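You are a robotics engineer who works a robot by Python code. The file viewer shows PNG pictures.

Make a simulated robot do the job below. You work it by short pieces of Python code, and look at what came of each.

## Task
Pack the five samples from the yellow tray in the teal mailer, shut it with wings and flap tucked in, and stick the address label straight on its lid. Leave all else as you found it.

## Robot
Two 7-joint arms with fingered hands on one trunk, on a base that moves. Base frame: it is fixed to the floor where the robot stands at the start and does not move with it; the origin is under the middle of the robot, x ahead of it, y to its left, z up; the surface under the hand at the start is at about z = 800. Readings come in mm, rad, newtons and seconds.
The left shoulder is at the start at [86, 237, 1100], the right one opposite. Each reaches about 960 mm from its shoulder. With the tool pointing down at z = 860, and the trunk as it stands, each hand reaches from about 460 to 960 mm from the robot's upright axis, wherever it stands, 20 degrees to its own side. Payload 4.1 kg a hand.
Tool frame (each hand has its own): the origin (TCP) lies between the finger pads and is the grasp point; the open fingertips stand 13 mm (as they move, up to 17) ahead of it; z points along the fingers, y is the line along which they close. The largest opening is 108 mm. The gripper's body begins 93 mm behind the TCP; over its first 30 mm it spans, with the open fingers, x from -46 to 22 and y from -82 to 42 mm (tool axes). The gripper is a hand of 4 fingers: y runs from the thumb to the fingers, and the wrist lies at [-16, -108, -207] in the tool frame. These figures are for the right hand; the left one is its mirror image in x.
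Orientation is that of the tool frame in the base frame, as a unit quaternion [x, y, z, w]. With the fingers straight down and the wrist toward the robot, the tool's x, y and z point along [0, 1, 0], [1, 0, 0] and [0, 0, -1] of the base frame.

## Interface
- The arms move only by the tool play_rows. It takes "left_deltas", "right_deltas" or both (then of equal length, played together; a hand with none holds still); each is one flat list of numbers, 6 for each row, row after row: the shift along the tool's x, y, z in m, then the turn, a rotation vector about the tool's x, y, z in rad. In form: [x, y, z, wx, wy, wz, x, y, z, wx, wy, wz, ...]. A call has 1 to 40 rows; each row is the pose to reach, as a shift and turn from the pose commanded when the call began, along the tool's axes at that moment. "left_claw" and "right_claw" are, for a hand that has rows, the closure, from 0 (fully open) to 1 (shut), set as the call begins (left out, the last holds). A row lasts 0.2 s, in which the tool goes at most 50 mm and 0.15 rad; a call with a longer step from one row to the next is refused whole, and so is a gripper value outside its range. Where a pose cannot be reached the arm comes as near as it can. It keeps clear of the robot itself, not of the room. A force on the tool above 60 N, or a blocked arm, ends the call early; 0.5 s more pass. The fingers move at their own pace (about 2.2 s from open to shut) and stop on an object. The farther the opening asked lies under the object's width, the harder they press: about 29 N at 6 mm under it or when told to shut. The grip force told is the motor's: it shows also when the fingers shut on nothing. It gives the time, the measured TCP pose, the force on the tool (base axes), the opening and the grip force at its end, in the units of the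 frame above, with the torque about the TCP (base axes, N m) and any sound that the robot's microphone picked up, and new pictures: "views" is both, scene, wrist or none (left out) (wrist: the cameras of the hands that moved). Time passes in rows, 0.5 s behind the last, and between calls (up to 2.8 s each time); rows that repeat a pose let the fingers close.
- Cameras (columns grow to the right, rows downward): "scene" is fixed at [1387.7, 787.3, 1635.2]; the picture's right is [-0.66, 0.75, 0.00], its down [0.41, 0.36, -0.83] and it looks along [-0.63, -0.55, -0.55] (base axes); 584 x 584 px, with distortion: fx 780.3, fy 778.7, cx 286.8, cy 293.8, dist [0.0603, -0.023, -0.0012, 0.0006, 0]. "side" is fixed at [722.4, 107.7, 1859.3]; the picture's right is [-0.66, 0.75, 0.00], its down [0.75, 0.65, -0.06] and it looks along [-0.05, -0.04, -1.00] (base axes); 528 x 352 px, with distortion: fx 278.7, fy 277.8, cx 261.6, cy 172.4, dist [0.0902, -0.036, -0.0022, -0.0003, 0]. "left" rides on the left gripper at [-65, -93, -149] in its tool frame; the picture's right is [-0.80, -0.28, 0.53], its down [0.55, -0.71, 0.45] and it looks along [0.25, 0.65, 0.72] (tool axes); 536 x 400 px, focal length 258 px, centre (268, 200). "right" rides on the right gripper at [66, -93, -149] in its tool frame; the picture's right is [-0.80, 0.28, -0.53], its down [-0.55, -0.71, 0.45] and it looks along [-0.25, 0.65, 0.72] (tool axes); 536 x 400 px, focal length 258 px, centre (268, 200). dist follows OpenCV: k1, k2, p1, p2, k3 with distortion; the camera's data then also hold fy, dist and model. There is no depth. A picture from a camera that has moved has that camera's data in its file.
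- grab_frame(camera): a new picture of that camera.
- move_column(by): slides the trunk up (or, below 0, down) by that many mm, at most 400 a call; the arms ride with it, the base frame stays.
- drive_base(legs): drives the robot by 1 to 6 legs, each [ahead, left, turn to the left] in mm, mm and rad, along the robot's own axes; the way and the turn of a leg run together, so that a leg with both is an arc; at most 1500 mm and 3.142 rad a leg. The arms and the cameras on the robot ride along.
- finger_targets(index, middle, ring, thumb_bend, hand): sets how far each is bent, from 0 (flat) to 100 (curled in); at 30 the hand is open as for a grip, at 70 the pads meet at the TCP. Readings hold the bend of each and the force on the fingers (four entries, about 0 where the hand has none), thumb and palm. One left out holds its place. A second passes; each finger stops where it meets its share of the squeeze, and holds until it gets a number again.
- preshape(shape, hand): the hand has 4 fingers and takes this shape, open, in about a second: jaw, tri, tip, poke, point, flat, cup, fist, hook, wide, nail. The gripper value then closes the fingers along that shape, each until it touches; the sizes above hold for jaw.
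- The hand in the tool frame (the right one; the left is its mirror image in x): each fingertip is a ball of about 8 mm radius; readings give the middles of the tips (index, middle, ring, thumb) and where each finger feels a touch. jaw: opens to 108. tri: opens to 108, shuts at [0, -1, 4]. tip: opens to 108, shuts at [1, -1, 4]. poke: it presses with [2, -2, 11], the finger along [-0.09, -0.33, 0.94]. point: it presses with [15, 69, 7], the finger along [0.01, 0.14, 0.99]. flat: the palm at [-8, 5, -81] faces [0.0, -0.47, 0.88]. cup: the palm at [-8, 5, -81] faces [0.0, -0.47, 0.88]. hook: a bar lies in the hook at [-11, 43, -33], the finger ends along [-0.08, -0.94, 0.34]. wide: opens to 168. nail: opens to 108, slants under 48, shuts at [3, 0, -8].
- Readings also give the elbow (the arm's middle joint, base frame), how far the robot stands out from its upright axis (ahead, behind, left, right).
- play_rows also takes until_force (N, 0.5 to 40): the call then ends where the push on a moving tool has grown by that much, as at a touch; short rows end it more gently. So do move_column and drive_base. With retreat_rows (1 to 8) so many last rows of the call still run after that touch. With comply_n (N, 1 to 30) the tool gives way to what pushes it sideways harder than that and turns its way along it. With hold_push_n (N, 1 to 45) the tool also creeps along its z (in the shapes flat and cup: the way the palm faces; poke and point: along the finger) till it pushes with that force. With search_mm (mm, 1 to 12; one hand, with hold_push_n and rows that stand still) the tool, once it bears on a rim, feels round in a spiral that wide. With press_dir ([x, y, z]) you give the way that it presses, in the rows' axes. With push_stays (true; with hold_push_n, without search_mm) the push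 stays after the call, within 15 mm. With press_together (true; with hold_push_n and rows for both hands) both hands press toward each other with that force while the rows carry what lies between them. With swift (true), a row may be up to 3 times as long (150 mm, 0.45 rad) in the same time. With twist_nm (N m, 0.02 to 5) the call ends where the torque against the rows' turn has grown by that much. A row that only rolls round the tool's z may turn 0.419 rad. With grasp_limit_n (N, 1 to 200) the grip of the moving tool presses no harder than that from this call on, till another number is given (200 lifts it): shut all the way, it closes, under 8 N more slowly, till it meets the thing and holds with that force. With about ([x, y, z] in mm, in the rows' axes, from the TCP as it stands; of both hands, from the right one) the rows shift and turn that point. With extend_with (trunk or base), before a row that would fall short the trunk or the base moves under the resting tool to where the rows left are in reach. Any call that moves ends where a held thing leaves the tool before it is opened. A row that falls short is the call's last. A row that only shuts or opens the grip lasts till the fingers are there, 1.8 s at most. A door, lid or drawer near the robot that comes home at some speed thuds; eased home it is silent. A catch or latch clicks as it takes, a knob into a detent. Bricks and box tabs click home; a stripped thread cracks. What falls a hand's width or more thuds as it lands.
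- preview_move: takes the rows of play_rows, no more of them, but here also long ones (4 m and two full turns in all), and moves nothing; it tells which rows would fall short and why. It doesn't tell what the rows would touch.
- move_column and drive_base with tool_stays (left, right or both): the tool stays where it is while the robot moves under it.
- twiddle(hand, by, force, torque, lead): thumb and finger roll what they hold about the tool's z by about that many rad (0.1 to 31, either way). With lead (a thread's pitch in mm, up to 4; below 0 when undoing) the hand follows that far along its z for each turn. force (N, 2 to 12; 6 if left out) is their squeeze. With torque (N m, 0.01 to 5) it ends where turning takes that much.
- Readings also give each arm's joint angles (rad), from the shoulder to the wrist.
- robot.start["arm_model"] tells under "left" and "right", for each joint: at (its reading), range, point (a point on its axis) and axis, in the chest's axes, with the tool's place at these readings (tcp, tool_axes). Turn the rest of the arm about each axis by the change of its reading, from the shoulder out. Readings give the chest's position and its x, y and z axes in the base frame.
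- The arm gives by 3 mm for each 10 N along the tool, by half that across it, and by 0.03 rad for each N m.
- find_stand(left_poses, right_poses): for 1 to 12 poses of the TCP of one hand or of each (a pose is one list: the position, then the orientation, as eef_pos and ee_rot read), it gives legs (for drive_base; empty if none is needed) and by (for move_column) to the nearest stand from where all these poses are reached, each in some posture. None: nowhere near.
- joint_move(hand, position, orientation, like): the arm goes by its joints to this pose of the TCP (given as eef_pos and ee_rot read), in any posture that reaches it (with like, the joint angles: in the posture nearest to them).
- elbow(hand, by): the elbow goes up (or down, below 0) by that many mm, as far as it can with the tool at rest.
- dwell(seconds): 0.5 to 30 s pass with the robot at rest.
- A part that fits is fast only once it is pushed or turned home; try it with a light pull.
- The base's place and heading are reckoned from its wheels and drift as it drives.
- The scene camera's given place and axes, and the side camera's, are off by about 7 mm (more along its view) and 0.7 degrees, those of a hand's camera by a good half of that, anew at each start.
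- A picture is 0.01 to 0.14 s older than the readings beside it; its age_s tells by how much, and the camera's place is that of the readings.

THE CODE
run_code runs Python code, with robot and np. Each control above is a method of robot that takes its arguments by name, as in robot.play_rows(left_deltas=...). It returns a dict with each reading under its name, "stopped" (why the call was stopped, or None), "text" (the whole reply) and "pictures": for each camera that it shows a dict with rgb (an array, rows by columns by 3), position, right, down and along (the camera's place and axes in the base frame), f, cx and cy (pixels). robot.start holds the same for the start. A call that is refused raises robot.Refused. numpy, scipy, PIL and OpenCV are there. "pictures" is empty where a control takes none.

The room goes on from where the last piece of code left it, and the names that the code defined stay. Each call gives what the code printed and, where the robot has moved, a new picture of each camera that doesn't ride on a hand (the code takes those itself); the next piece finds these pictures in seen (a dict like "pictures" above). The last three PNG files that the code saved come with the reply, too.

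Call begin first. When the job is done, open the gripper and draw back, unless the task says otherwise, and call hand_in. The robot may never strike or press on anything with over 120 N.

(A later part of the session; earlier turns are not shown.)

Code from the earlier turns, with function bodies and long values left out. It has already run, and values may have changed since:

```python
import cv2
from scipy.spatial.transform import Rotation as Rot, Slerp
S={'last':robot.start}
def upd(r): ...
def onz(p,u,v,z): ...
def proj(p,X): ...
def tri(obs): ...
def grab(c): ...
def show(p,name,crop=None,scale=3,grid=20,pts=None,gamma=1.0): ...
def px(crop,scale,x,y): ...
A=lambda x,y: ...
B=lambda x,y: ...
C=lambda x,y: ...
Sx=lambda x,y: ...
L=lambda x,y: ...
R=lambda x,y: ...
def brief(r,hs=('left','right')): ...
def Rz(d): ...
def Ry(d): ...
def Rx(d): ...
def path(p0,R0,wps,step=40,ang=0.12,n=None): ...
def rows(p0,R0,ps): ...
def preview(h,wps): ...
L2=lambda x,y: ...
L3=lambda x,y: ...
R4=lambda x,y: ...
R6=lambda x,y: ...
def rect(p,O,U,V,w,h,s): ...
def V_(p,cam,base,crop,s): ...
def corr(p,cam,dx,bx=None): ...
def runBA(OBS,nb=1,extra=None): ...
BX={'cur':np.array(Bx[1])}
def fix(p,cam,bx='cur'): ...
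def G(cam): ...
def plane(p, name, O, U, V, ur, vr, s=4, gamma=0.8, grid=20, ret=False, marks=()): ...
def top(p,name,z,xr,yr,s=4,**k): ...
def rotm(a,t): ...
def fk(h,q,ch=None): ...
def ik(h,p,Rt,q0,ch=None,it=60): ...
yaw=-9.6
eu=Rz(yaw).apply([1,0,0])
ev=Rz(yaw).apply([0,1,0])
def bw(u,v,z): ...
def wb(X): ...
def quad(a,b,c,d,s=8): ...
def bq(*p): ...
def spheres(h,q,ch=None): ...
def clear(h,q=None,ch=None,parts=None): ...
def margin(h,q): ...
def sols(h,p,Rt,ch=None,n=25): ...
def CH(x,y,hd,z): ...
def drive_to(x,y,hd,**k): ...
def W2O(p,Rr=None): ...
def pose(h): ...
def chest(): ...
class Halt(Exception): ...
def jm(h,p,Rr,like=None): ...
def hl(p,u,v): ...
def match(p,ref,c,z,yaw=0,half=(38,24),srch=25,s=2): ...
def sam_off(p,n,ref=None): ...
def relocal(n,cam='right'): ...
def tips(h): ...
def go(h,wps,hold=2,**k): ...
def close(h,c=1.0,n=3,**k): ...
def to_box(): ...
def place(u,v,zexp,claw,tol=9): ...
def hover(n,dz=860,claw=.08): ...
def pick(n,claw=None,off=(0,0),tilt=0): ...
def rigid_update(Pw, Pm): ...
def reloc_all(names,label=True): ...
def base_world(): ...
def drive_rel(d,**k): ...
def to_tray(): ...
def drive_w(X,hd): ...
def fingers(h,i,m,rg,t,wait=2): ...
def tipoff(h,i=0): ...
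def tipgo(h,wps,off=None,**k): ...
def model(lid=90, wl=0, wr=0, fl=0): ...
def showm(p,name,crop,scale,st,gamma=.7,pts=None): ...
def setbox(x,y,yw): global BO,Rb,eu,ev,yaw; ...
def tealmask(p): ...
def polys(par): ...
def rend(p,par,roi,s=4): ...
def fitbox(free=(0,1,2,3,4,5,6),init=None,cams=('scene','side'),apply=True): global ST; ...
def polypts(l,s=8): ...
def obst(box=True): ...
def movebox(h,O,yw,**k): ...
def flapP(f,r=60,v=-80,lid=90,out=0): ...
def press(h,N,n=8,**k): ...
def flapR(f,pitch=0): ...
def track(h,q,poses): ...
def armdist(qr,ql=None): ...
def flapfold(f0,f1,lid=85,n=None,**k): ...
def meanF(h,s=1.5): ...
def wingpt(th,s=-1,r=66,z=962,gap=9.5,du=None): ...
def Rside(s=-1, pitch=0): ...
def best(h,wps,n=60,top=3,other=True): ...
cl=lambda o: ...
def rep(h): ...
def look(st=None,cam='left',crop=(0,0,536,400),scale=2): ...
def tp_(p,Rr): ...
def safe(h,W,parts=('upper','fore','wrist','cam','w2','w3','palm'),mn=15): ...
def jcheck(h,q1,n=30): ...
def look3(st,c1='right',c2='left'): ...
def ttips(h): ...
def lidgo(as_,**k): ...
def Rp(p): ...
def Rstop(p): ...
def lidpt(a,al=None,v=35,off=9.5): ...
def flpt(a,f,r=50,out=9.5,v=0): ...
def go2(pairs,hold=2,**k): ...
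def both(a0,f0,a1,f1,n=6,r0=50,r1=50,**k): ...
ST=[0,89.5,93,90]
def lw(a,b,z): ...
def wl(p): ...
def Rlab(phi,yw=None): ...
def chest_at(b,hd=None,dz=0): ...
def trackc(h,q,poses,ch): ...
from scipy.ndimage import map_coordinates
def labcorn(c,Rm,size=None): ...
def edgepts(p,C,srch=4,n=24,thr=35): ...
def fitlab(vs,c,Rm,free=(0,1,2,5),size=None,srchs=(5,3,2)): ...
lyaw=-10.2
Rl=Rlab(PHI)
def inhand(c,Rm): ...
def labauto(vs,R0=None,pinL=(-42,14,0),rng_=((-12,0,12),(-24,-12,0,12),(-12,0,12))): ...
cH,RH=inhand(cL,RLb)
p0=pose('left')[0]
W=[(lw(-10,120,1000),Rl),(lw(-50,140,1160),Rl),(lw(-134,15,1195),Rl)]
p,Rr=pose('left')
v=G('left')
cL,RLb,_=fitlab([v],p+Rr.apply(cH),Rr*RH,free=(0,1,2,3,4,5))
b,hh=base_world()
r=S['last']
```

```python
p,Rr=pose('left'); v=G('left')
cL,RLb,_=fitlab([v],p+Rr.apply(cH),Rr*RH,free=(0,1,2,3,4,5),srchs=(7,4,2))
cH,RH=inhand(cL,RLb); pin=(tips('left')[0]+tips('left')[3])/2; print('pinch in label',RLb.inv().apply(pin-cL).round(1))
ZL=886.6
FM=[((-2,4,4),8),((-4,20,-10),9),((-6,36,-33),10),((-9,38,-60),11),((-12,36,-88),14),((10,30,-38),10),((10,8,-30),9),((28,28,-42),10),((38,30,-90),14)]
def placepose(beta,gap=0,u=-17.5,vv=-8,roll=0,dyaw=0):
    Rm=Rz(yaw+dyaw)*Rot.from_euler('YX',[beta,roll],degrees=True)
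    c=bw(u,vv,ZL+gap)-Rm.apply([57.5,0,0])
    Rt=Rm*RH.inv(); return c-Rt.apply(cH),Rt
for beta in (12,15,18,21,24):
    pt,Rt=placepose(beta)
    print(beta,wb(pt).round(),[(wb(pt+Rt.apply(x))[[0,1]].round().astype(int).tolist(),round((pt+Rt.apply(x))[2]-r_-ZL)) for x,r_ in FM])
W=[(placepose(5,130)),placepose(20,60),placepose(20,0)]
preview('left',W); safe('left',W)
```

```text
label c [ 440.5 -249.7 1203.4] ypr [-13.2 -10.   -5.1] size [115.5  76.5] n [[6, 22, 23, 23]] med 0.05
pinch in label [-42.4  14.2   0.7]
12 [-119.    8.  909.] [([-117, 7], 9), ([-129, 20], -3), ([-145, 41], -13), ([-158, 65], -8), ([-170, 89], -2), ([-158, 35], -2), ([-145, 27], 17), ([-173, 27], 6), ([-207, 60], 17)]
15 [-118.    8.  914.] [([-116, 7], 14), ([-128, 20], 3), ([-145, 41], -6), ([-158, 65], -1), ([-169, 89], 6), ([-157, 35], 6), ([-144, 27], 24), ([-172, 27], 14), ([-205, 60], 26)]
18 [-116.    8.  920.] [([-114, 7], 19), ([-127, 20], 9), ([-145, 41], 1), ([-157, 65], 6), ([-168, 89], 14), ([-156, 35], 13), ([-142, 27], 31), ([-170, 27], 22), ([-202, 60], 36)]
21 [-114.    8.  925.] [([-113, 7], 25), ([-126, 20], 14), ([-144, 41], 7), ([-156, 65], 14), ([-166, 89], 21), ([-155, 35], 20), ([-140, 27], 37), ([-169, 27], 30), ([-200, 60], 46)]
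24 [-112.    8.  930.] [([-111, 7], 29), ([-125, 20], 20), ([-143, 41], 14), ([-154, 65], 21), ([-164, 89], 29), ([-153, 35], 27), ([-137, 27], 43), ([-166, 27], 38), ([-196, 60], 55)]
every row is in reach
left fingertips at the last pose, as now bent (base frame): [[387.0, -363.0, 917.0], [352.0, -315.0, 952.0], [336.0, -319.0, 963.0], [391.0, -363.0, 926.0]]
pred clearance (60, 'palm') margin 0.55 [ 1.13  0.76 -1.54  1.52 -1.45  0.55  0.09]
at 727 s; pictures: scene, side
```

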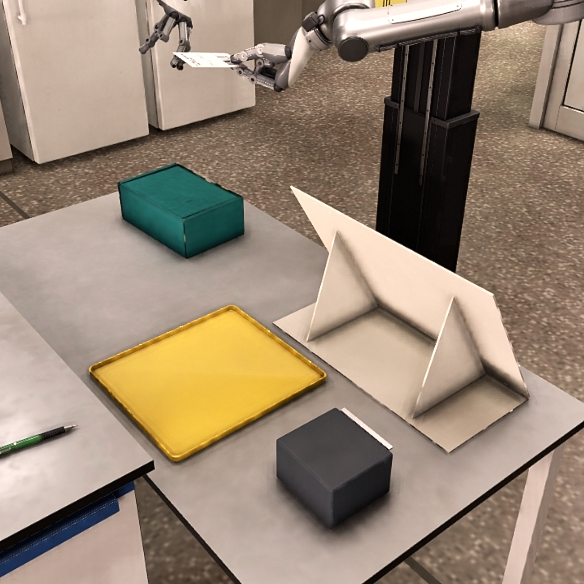

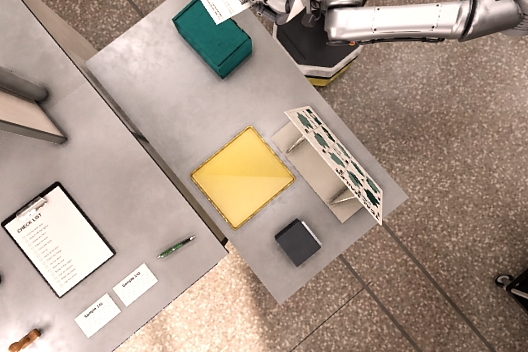

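```python
upd(robot.preshape(shape='poke',hand='right'))
W=[(placepose(5,150)),placepose(22,70),placepose(22,20)]
go('left',W,step=15,hold=3)
Rk=Rstop(0)
W=[(bw(-60,-120,1020),Rstop(10)),(bw(-25,-90,960),Rk)]
safe('right',W); go('right',W,step=20,hold=3)
print(S['last']['right_fingertips'],ttips('right'))
p,Rr=pose('left'); vl,vr,vs_,vd=G('left'),G('right'),G('scene'),G('side')
for nm,vv in(('left',[vl]),('right',[vr]),('scene+side',[vs_,vd])):
    print(nm,end=' '); c_,R_,_=fitlab(vv,p+Rr.apply(cH),Rr*RH,free=(0,1,2,3,4,5) if nm=='left' else (0,1,2,5),srchs=(7,4,2)); print('    ',[wb(x).round(1) for x in labcorn(c_,R_)])
look3(ST)
```

```text
left p [ 379.5 -387.6  945.8] err [-0.1 -0.3 -0.6] [-0.2  0.   0.1] F [-0.6, -0.3, -0.2] open 0.0 grip 14.0 ff [11.9, 0.0, 0.0, 0.1, 12.0, 0.0] q [ 1.14  0.78 -1.49  1.55 -1.44  0.61  0.11] clr (88, 'palm') stop: None
pred clearance (134, 'palm') margin 0.56 [ 1.03  0.5  -0.79  0.78 -1.47  1.33  1.74]
right p [ 460.9 -492.7  959.4] err [ 2.2  0.5 -0.6] [-0.1  0.1  0.1] F [0.5, -0.4, 0.3] open 0.0 grip 0.1 ff [0.0, 0.1, 0.1, 0.0, 0.0, 0.1] q [ 1.03  0.52 -0.8   0.81 -1.46  1.33  1.76] clr (139, 'palm') stop: None
[[3.1, 0.5, 3.4], [-10.6, -4.5, -51.1], [-26.9, -6.7, -58.9], [6.5, -2.2, -44.3]] [array([-26., -89., 956.]), array([ -12.,  -94., 1010.]), array([   4.,  -96., 1018.]), array([ -29.,  -91., 1004.])]
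left label c [ 418.2 -406.   928.6] ypr [-5.  22.6 -0.4] size [115.5  76.5] n [[3, 22, 24, 24]] med 0.08
     [array([-126.4,  -45.3,  951. ]), array([-127. ,   31.2,  950.5]), array([-20.3,  31.7, 906.2]), array([-19.8, -44.8, 906.7])]
right label c [ 422.5 -405.3  925. ] ypr [-4.8 22.  -0.2] size [115.5  76.5] n [[19, 21, 24, 24]] med 0.13
     [array([-122.3,  -44.3,  946.8]), array([-123. ,   32.1,  946.5]), array([-15.9,  33. , 903.2]), array([-15.2, -43.5, 903.5])]
scene+side label c [ 414.5 -413.1  926.5] ypr [-5.3 22.  -0.2] size [115.5  76.5] n [[13, 24, 24, 24], [8, 24, 24, 19]] med 0.13
     [array([-129.9,  -52.4,  948.3]), array([-129.9,   24.1,  948. ]), array([-22.8,  24. , 904.7]), array([-22.8, -52.5, 905. ])]
at 737 s; pictures: scene, side, a.png, b.png, c.png
```

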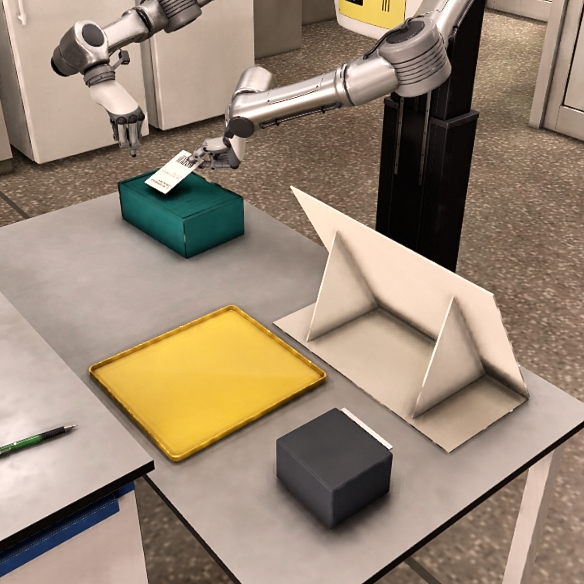

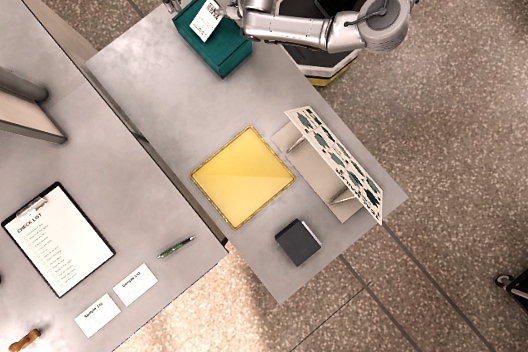

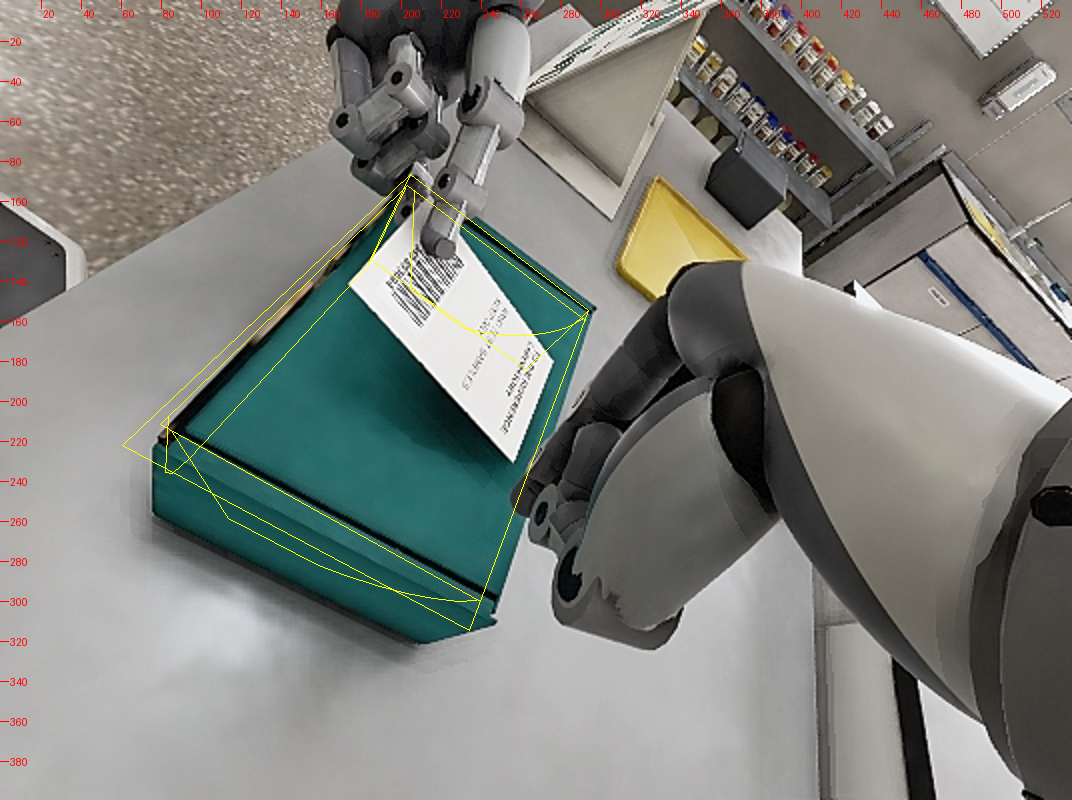

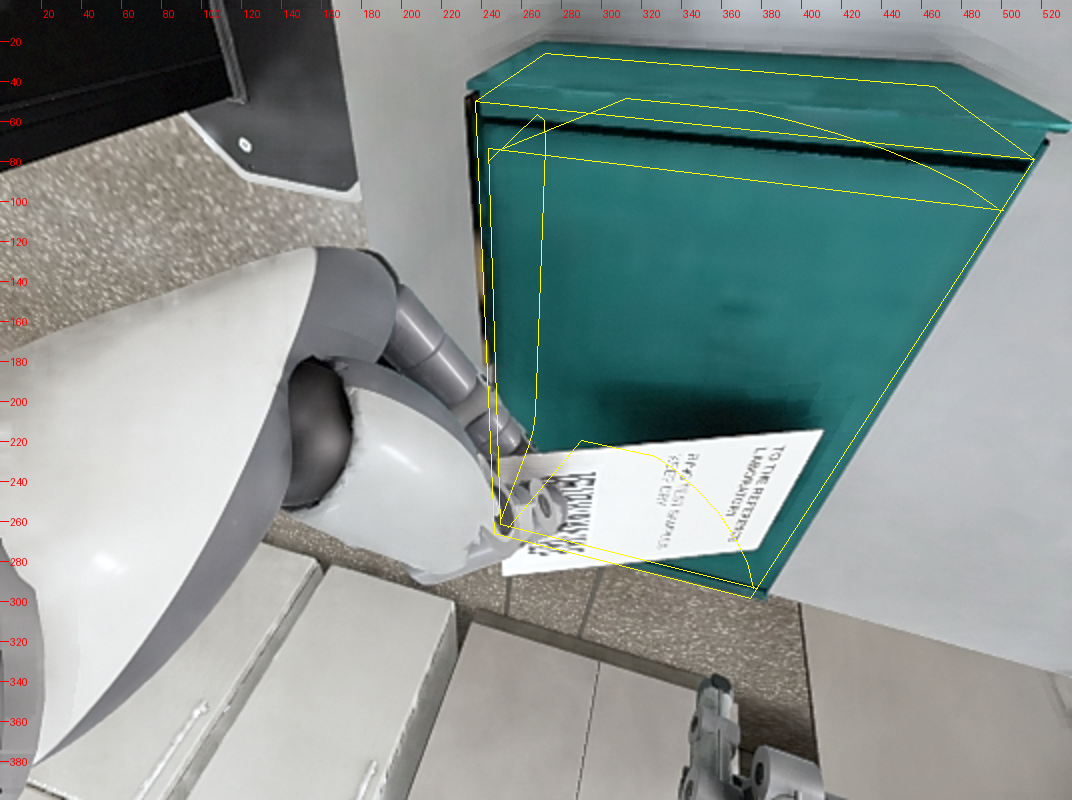

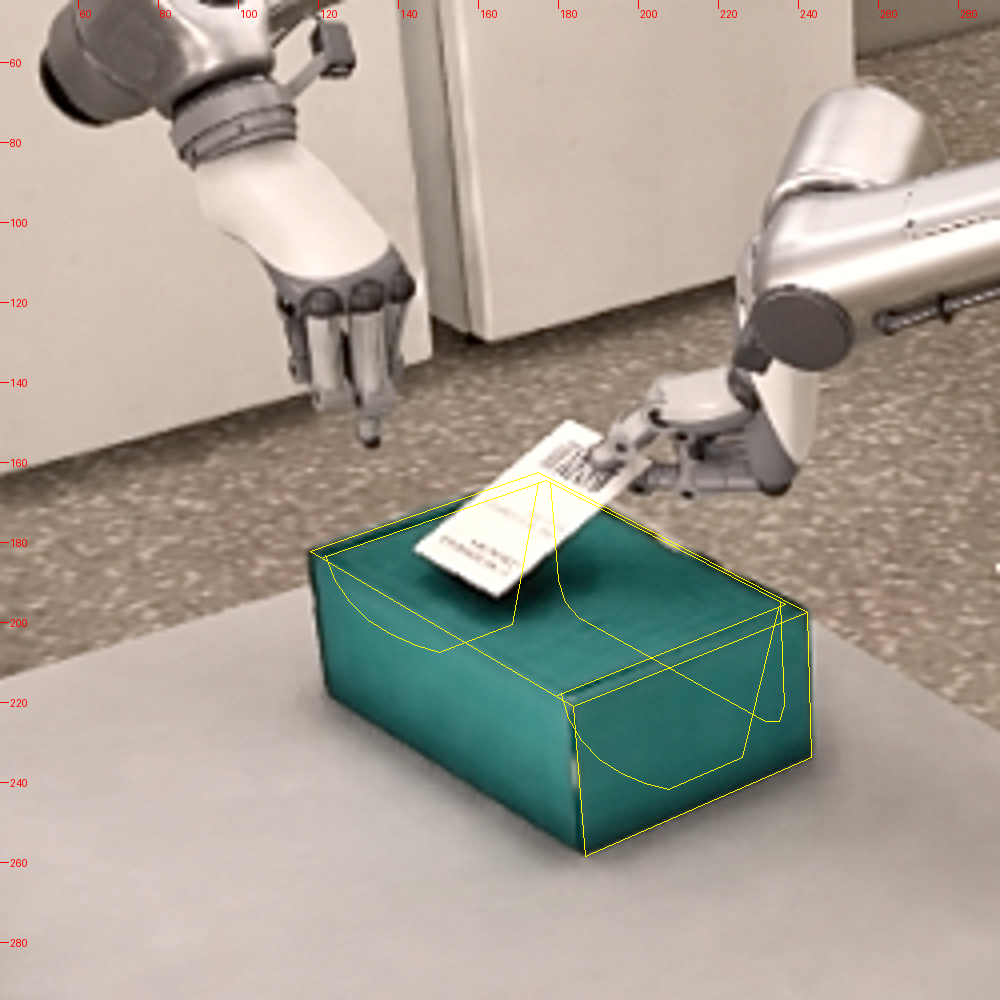

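```python
d=-eu*4.5-ev*7
BX['cur']=BX['cur']+np.r_[d[:2],0]
vl,vr,vs_=G('left'),G('right'),G('scene')
for v_,n in((vl,'a.png'),(vr,'b.png'),(vs_,'c.png')):
    plane(v_,n,bw(0,0,ZL),ev,eu,(130,-130),(20,-170),4,grid=10)
```

```text
at 737 s; pictures: a.png, b.png, c.png
```

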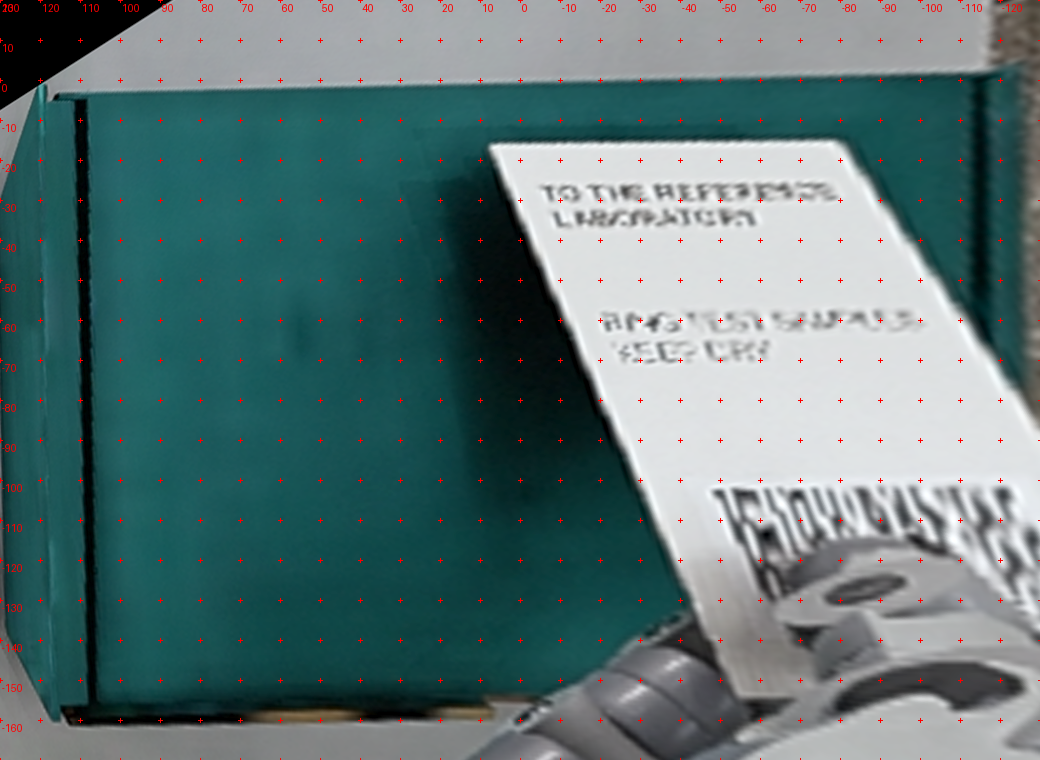

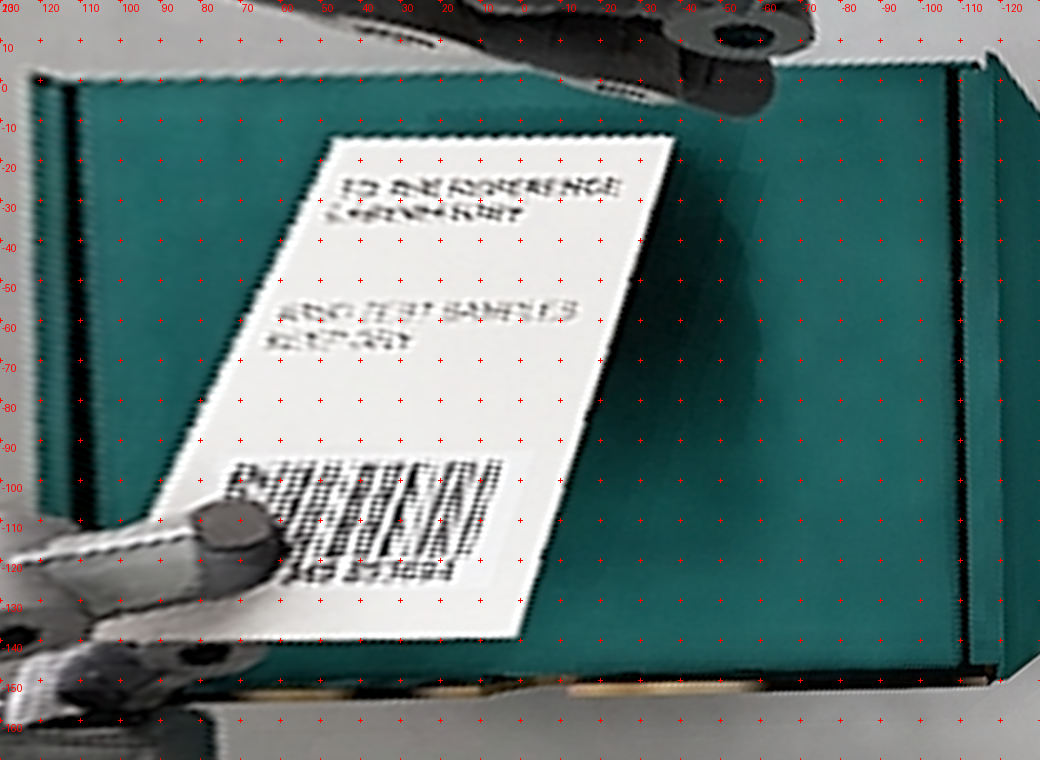

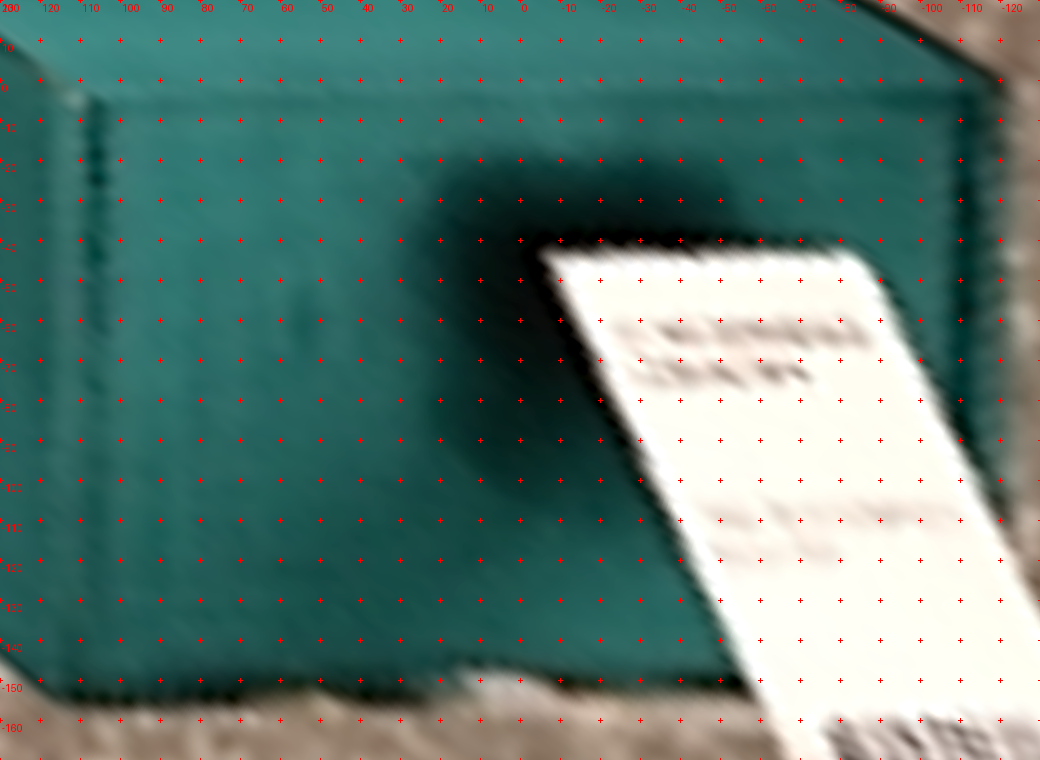

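```python
def labnow(free=(0,1,2,3,4,5),srchs=(7,4,2)):
    p,Rr=pose('left'); c_,R_,_=fitlab([G('left')],p+Rr.apply(cH),Rr*RH,free=free,srchs=srchs)
    print('   corners',[wb(x).round(1) for x in labcorn(c_,R_)],'inhand change deg',np.degrees((R_.inv()*Rr*RH).as_rotvec()).round(1))
    return c_,R_
c_,R_=labnow(); cH,RH=inhand(c_,R_)
go('left',[placepose(22,8,u=-18.5,dyaw=1.3)],step=4,hold=3,until_force=3); labnow()
go('left',[placepose(22,3,u=-18.5,dyaw=1.3)],step=2,hold=3,until_force=3); labnow()
go('left',[placepose(22,0,u=-18.5,dyaw=1.3)],step=1.5,hold=3,until_force=3); c_,R_=labnow()
print(S['last']['left_mean force'],S['last']['left_finger forces'])
vr=G('right'); show(vr,'a.png',(140,60,340,260),5)
plane(vr,'b.png',bw(0,0,ZL),ev,eu,(130,-130),(20,-170),4,grid=10)
show(G('scene'),'c.png',(110,110,280,240),6)
```

```text
label c [ 413.  -412.6  928.6] ypr [-5.  22.6 -0.4] size [115.5  76.5] n [[3, 23, 24, 24]] med 0.08
   corners [array([-130.9,  -52.3,  951. ]), array([-131.5,   24.2,  950.5]), array([-24.8,  24.7, 906.2]), array([-24.3, -51.8, 906.7])] inhand change deg [ 0.2 -0.5 -0.3]
left p [ 378.8 -391.2  934.2] err [-0.9 -0.7  0.5] [ 0.1  0.2 -0.2] F [-0.3, -1.1, -1.1] open 0.0 grip 13.8 ff [11.8, 0.0, 0.1, 0.0, 11.8, 0.0] q [ 1.13  0.77 -1.5   1.53 -1.44  0.6   0.1 ] clr (76, 'palm') stop: None
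label c [ 419.2 -409.9  913.4] ypr [-4.5 22.4 -0.1] size [115.5  76.5] n [[4, 23, 24, 24]] med 0.08
   corners [array([-124.8,  -49.6,  935.5]), array([-125.9,   26.9,  935.4]), array([-19.1,  28.3, 891.3]), array([-18. , -48.1, 891.4])] inhand change deg [ 0.1 -0.2  0.4]
left p [ 382.  -389.2  929. ] err [2.3 1.4 0.3] [ 0.  -0.5  0.3] F [0.2, -0.4, -0.8] open 0.0 grip 14.0 ff [11.0, 0.0, 0.0, 0.0, 11.0, 0.0] q [ 1.12  0.77 -1.5   1.53 -1.47  0.58  0.12] clr (70, 'palm') stop: None
label c [ 425.  -411.9  908. ] ypr [-4.1 16.4  2.7] size [115.5  76.5] n [[8, 24, 24, 24]] med 0.12
   corners [array([-121.2,  -51.4,  922.6]), array([-121.7,   25. ,  926. ]), array([-11. ,  27.3, 893.3]), array([-10.4, -49.1, 889.9])] inhand change deg [-2.8  5.1  0.3]
left p [ 378.5 -391.   925.2] err [-1.3 -0.5 -0.5] [ 0.   0.3 -0.2] F [1.0, -0.6, -0.1] open 0.0 grip 14.4 ff [11.1, 0.1, 0.0, 0.0, 11.2, 0.0] q [ 1.11  0.76 -1.5   1.51 -1.45  0.59  0.09] clr (67, 'palm') stop: None
label c [ 411.3 -421.   902.1] ypr [-3.5 16.3  1.5] size [115.5  76.5] n [[2, 21, 13, 23]] med 0.14
   corners [array([-133.4,  -62.3,  917.3]), array([-135.2,   14.2,  919.2]), array([-24.4,  17.6, 886.8]), array([-22.6, -58.9, 885. ])] inhand change deg [-1.2  6.  -0.7]
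[0.15, -0.06, 0.11] [11.1, 0.1, 0.0, 0.0, 11.2, 0.0]
at 743 s; pictures: scene, side, a.png, b.png, c.png
```

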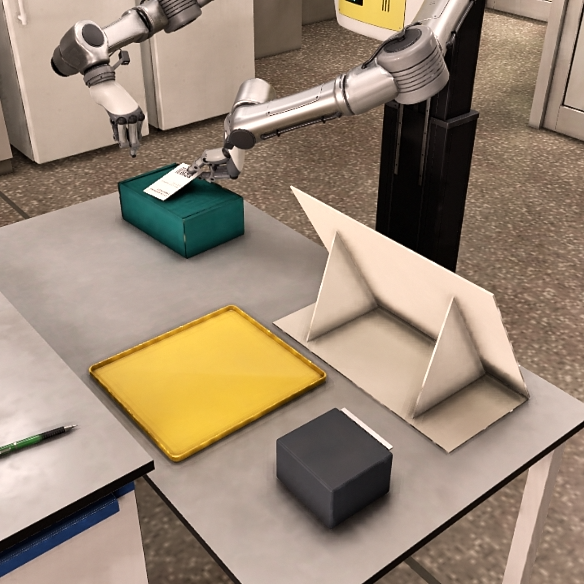

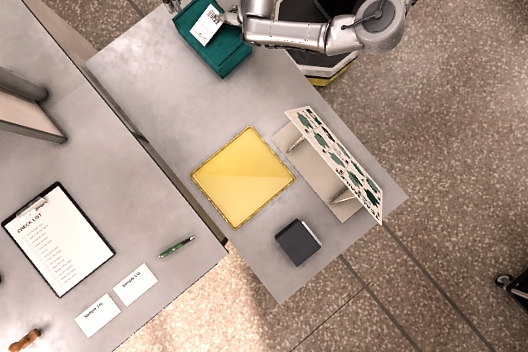

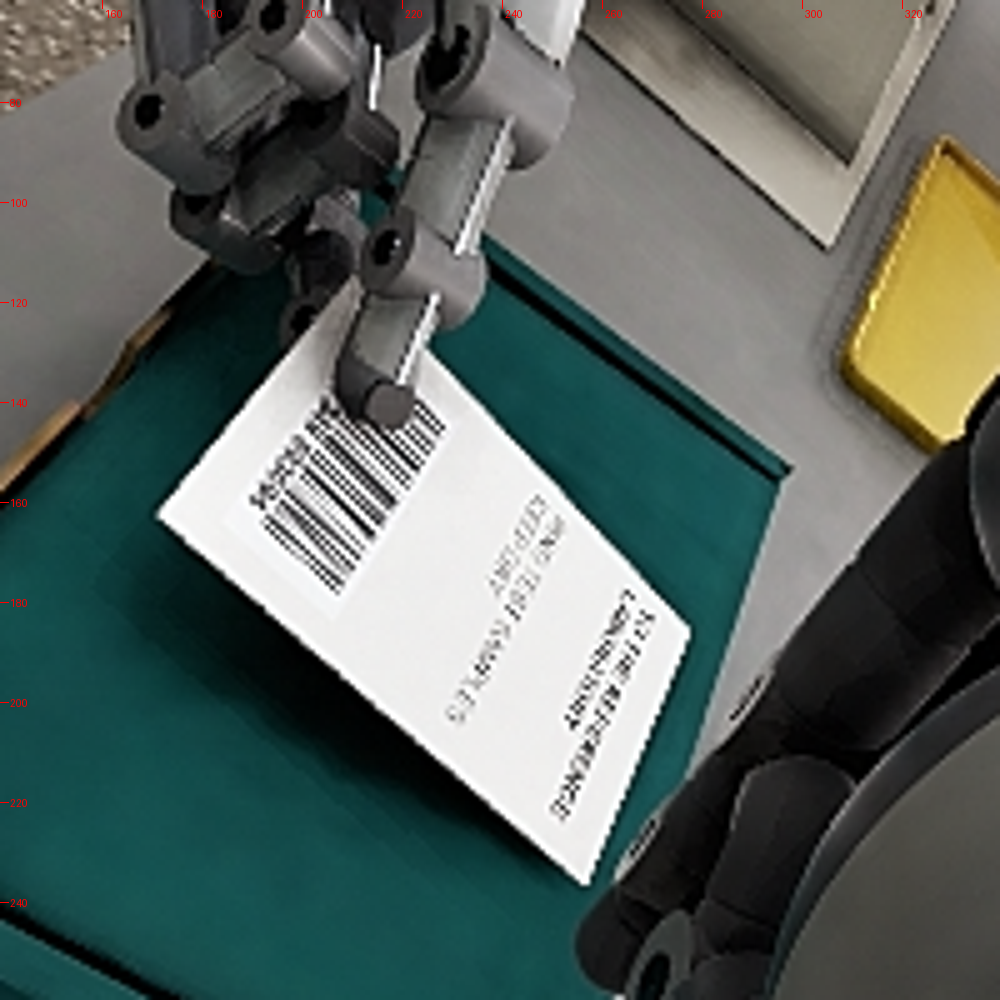

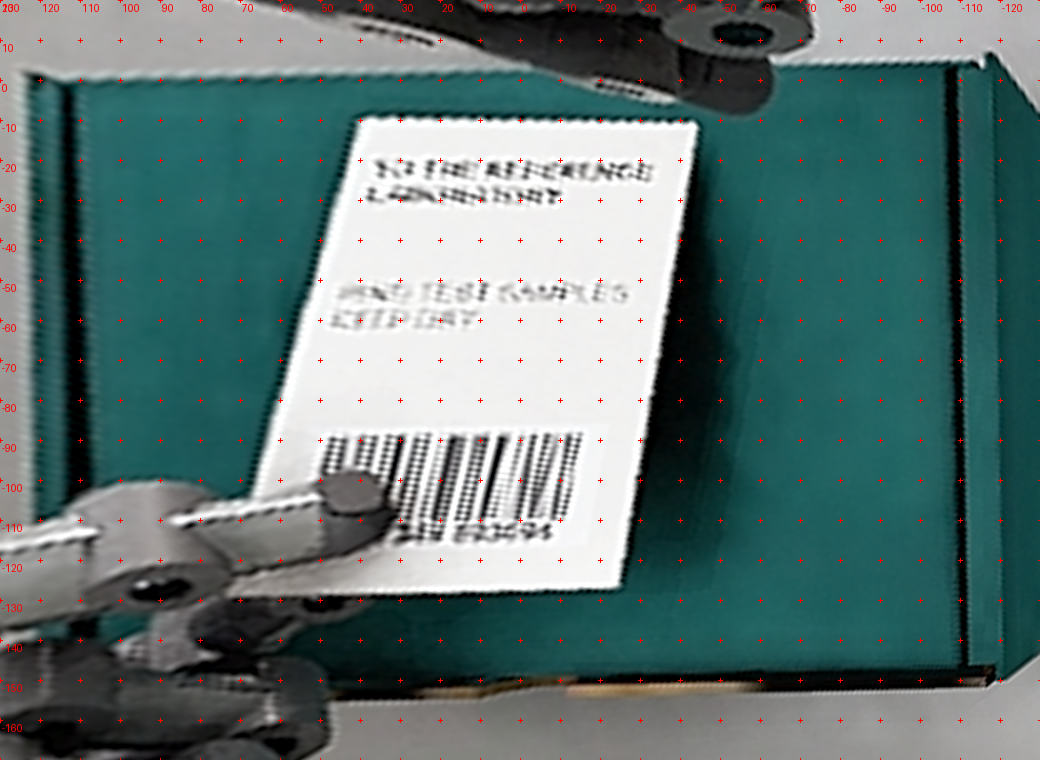

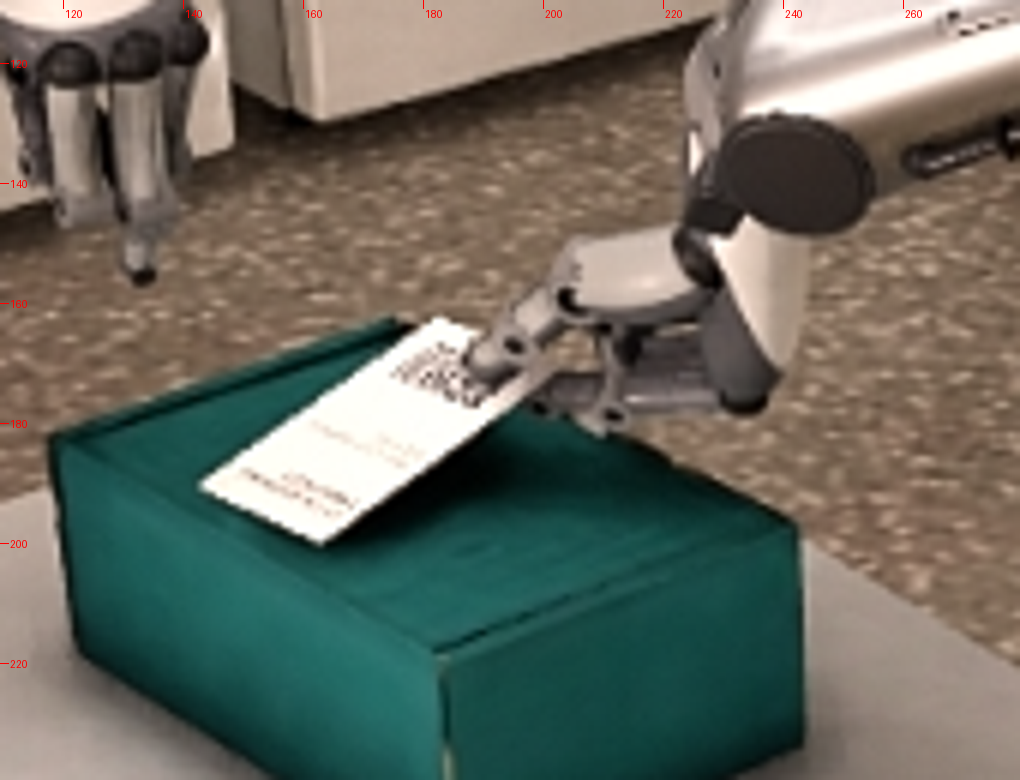

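```python
r=S['last'];print(r['left_fingertips'],r['left_touch'])
vl,vr,vs_,vd=G('left'),G('right'),G('scene'),G('side')
c_,R_=labauto([vl,vr,vs_,vd],Rz(yaw)*Rot.from_euler('Y',15,degrees=True))
print([wb(x).round(1) for x in labcorn(c_,R_)])
for nm,vv in(('left',[vl]),('right',[vr]),('scene+side',[vs_,vd])):
    print(nm,end=' '); c2,R2,_=fitlab(vv,c_,R_,free=(0,1,2,3,4,5),srchs=(5,3,2)); print('    ',[wb(x).round(1) for x in labcorn(c2,R2)])
show(vl,'a.png',(140,120,460,345),3.3,pts=labcorn(c_,R_))
show(vr,'b.png',(140,60,340,260),5,pts=labcorn(c_,R_))
```

```text
[[-3.4, 3.5, 3.3], [9.3, -3.3, -64.2], [26.2, -5.4, -70.7], [-2.4, -5.2, 3.0]] [[-3.2, 0.3, 3.2], None, None, [-3.0, -0.5, 3.0]]
label c [ 422.  -409.7  908.2] ypr [-3.3 16.2  4.3] size [115.5  76.5] n [[4, 22, 24, 24], [0, 20, 24, 24], [12, 22, 24, 24], [18, 24, 24, 24]] med 0.19
pinch in label [-43.2  15.5   2.3]
[array([-124.2,  -50.2,  921.6]), array([-125.2,   26.1,  927.1]), array([-14.4,  29.9, 894.9]), array([-13.3, -46.4, 889.4])]
left label c [ 421.9 -410.2  908. ] ypr [-3.6 16.3  4. ] size [115.5  76.5] n [[4, 22, 24, 24]] med 0.1
     [array([-124.4,  -50.5,  921.7]), array([-125.1,   25.8,  926.7]), array([-14.3,  29.1, 894.3]), array([-13.5, -47.2, 889.3])]
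right label c [ 424.5 -408.7  906.8] ypr [-2.8 16.2  5.8] size [115.5  76.5] n [[19, 20, 24, 24]] med 0.08
     [array([-121.7,  -49.4,  919.2]), array([-122.8,   26.8,  926.6]), array([-12. ,  31.5, 894.4]), array([-10.9, -44.7, 887. ])]
scene+side label c [ 421.7 -410.5  907. ] ypr [-3.6 15.2  4.2] size [115.5  76.5] n [[11, 22, 24, 24], [18, 24, 24, 24]] med 0.09
     [array([-124.8,  -50.7,  919.5]), array([-125.5,   25.6,  924.9]), array([-14.2,  28.8, 894.5]), array([-13.4, -47.5, 889.1])]
at 743 s; pictures: a.png, b.png
```

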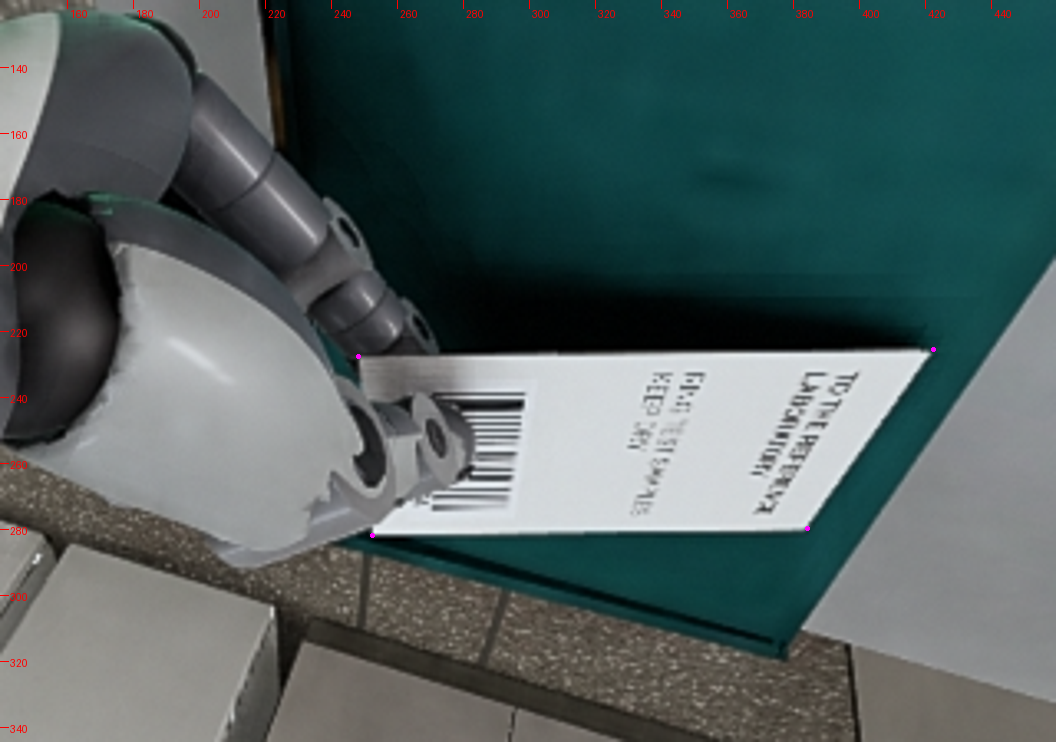

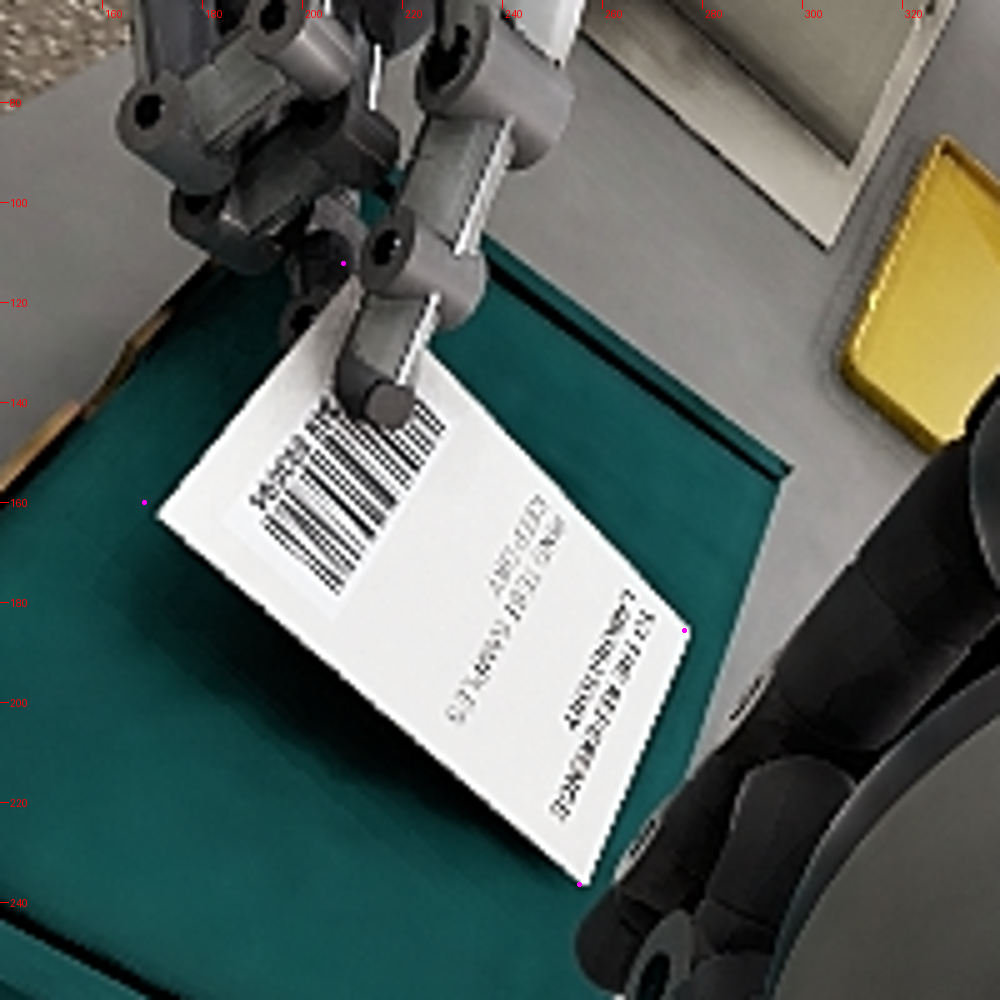

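```python
cH,RH=inhand(c_,R_)
offK=np.array([2.5,-1,11.5])
def kp(u,v,z): return (bw(u,v,z)-Rk.apply(offK),Rk)
W=[kp(-24,-5,940),kp(-24,-5,905)]
t=track('right',S['last']['right_joint angles'],path(*pose('right'),W+[kp(-24,-5,888)],step=20)); print(min(armdist(x) for x in t))
go('right',W,step=12,hold=3)
print(ttips('right')[0],wb(tips('right')[0]))
show(G('left'),'a.png',(200,150,500,375),3.5)
show(G('scene'),'c.png',(110,110,280,240),6)
show(G('right'),'b.png',(140,100,380,330),4)
```

```text
(108, 'palm', 'palm')
right p [ 469.7 -408.1  918.3] err [-0.3 -0.1  1.8] [-0.1  0.1  0.1] F [-0.8, 0.3, -0.1] open 0.0 grip 0.1 ff [0.0, 0.0, 0.1, 0.0, 0.0, 0.1] q [ 1.06  0.33 -0.86  0.66 -1.49  1.22  1.76] clr (95, 'palm') stop: None
[-25.  -4. 915.] [-24.94  -3.64 914.91]
at 747 s; pictures: scene, side, a.png, c.png, b.png
```

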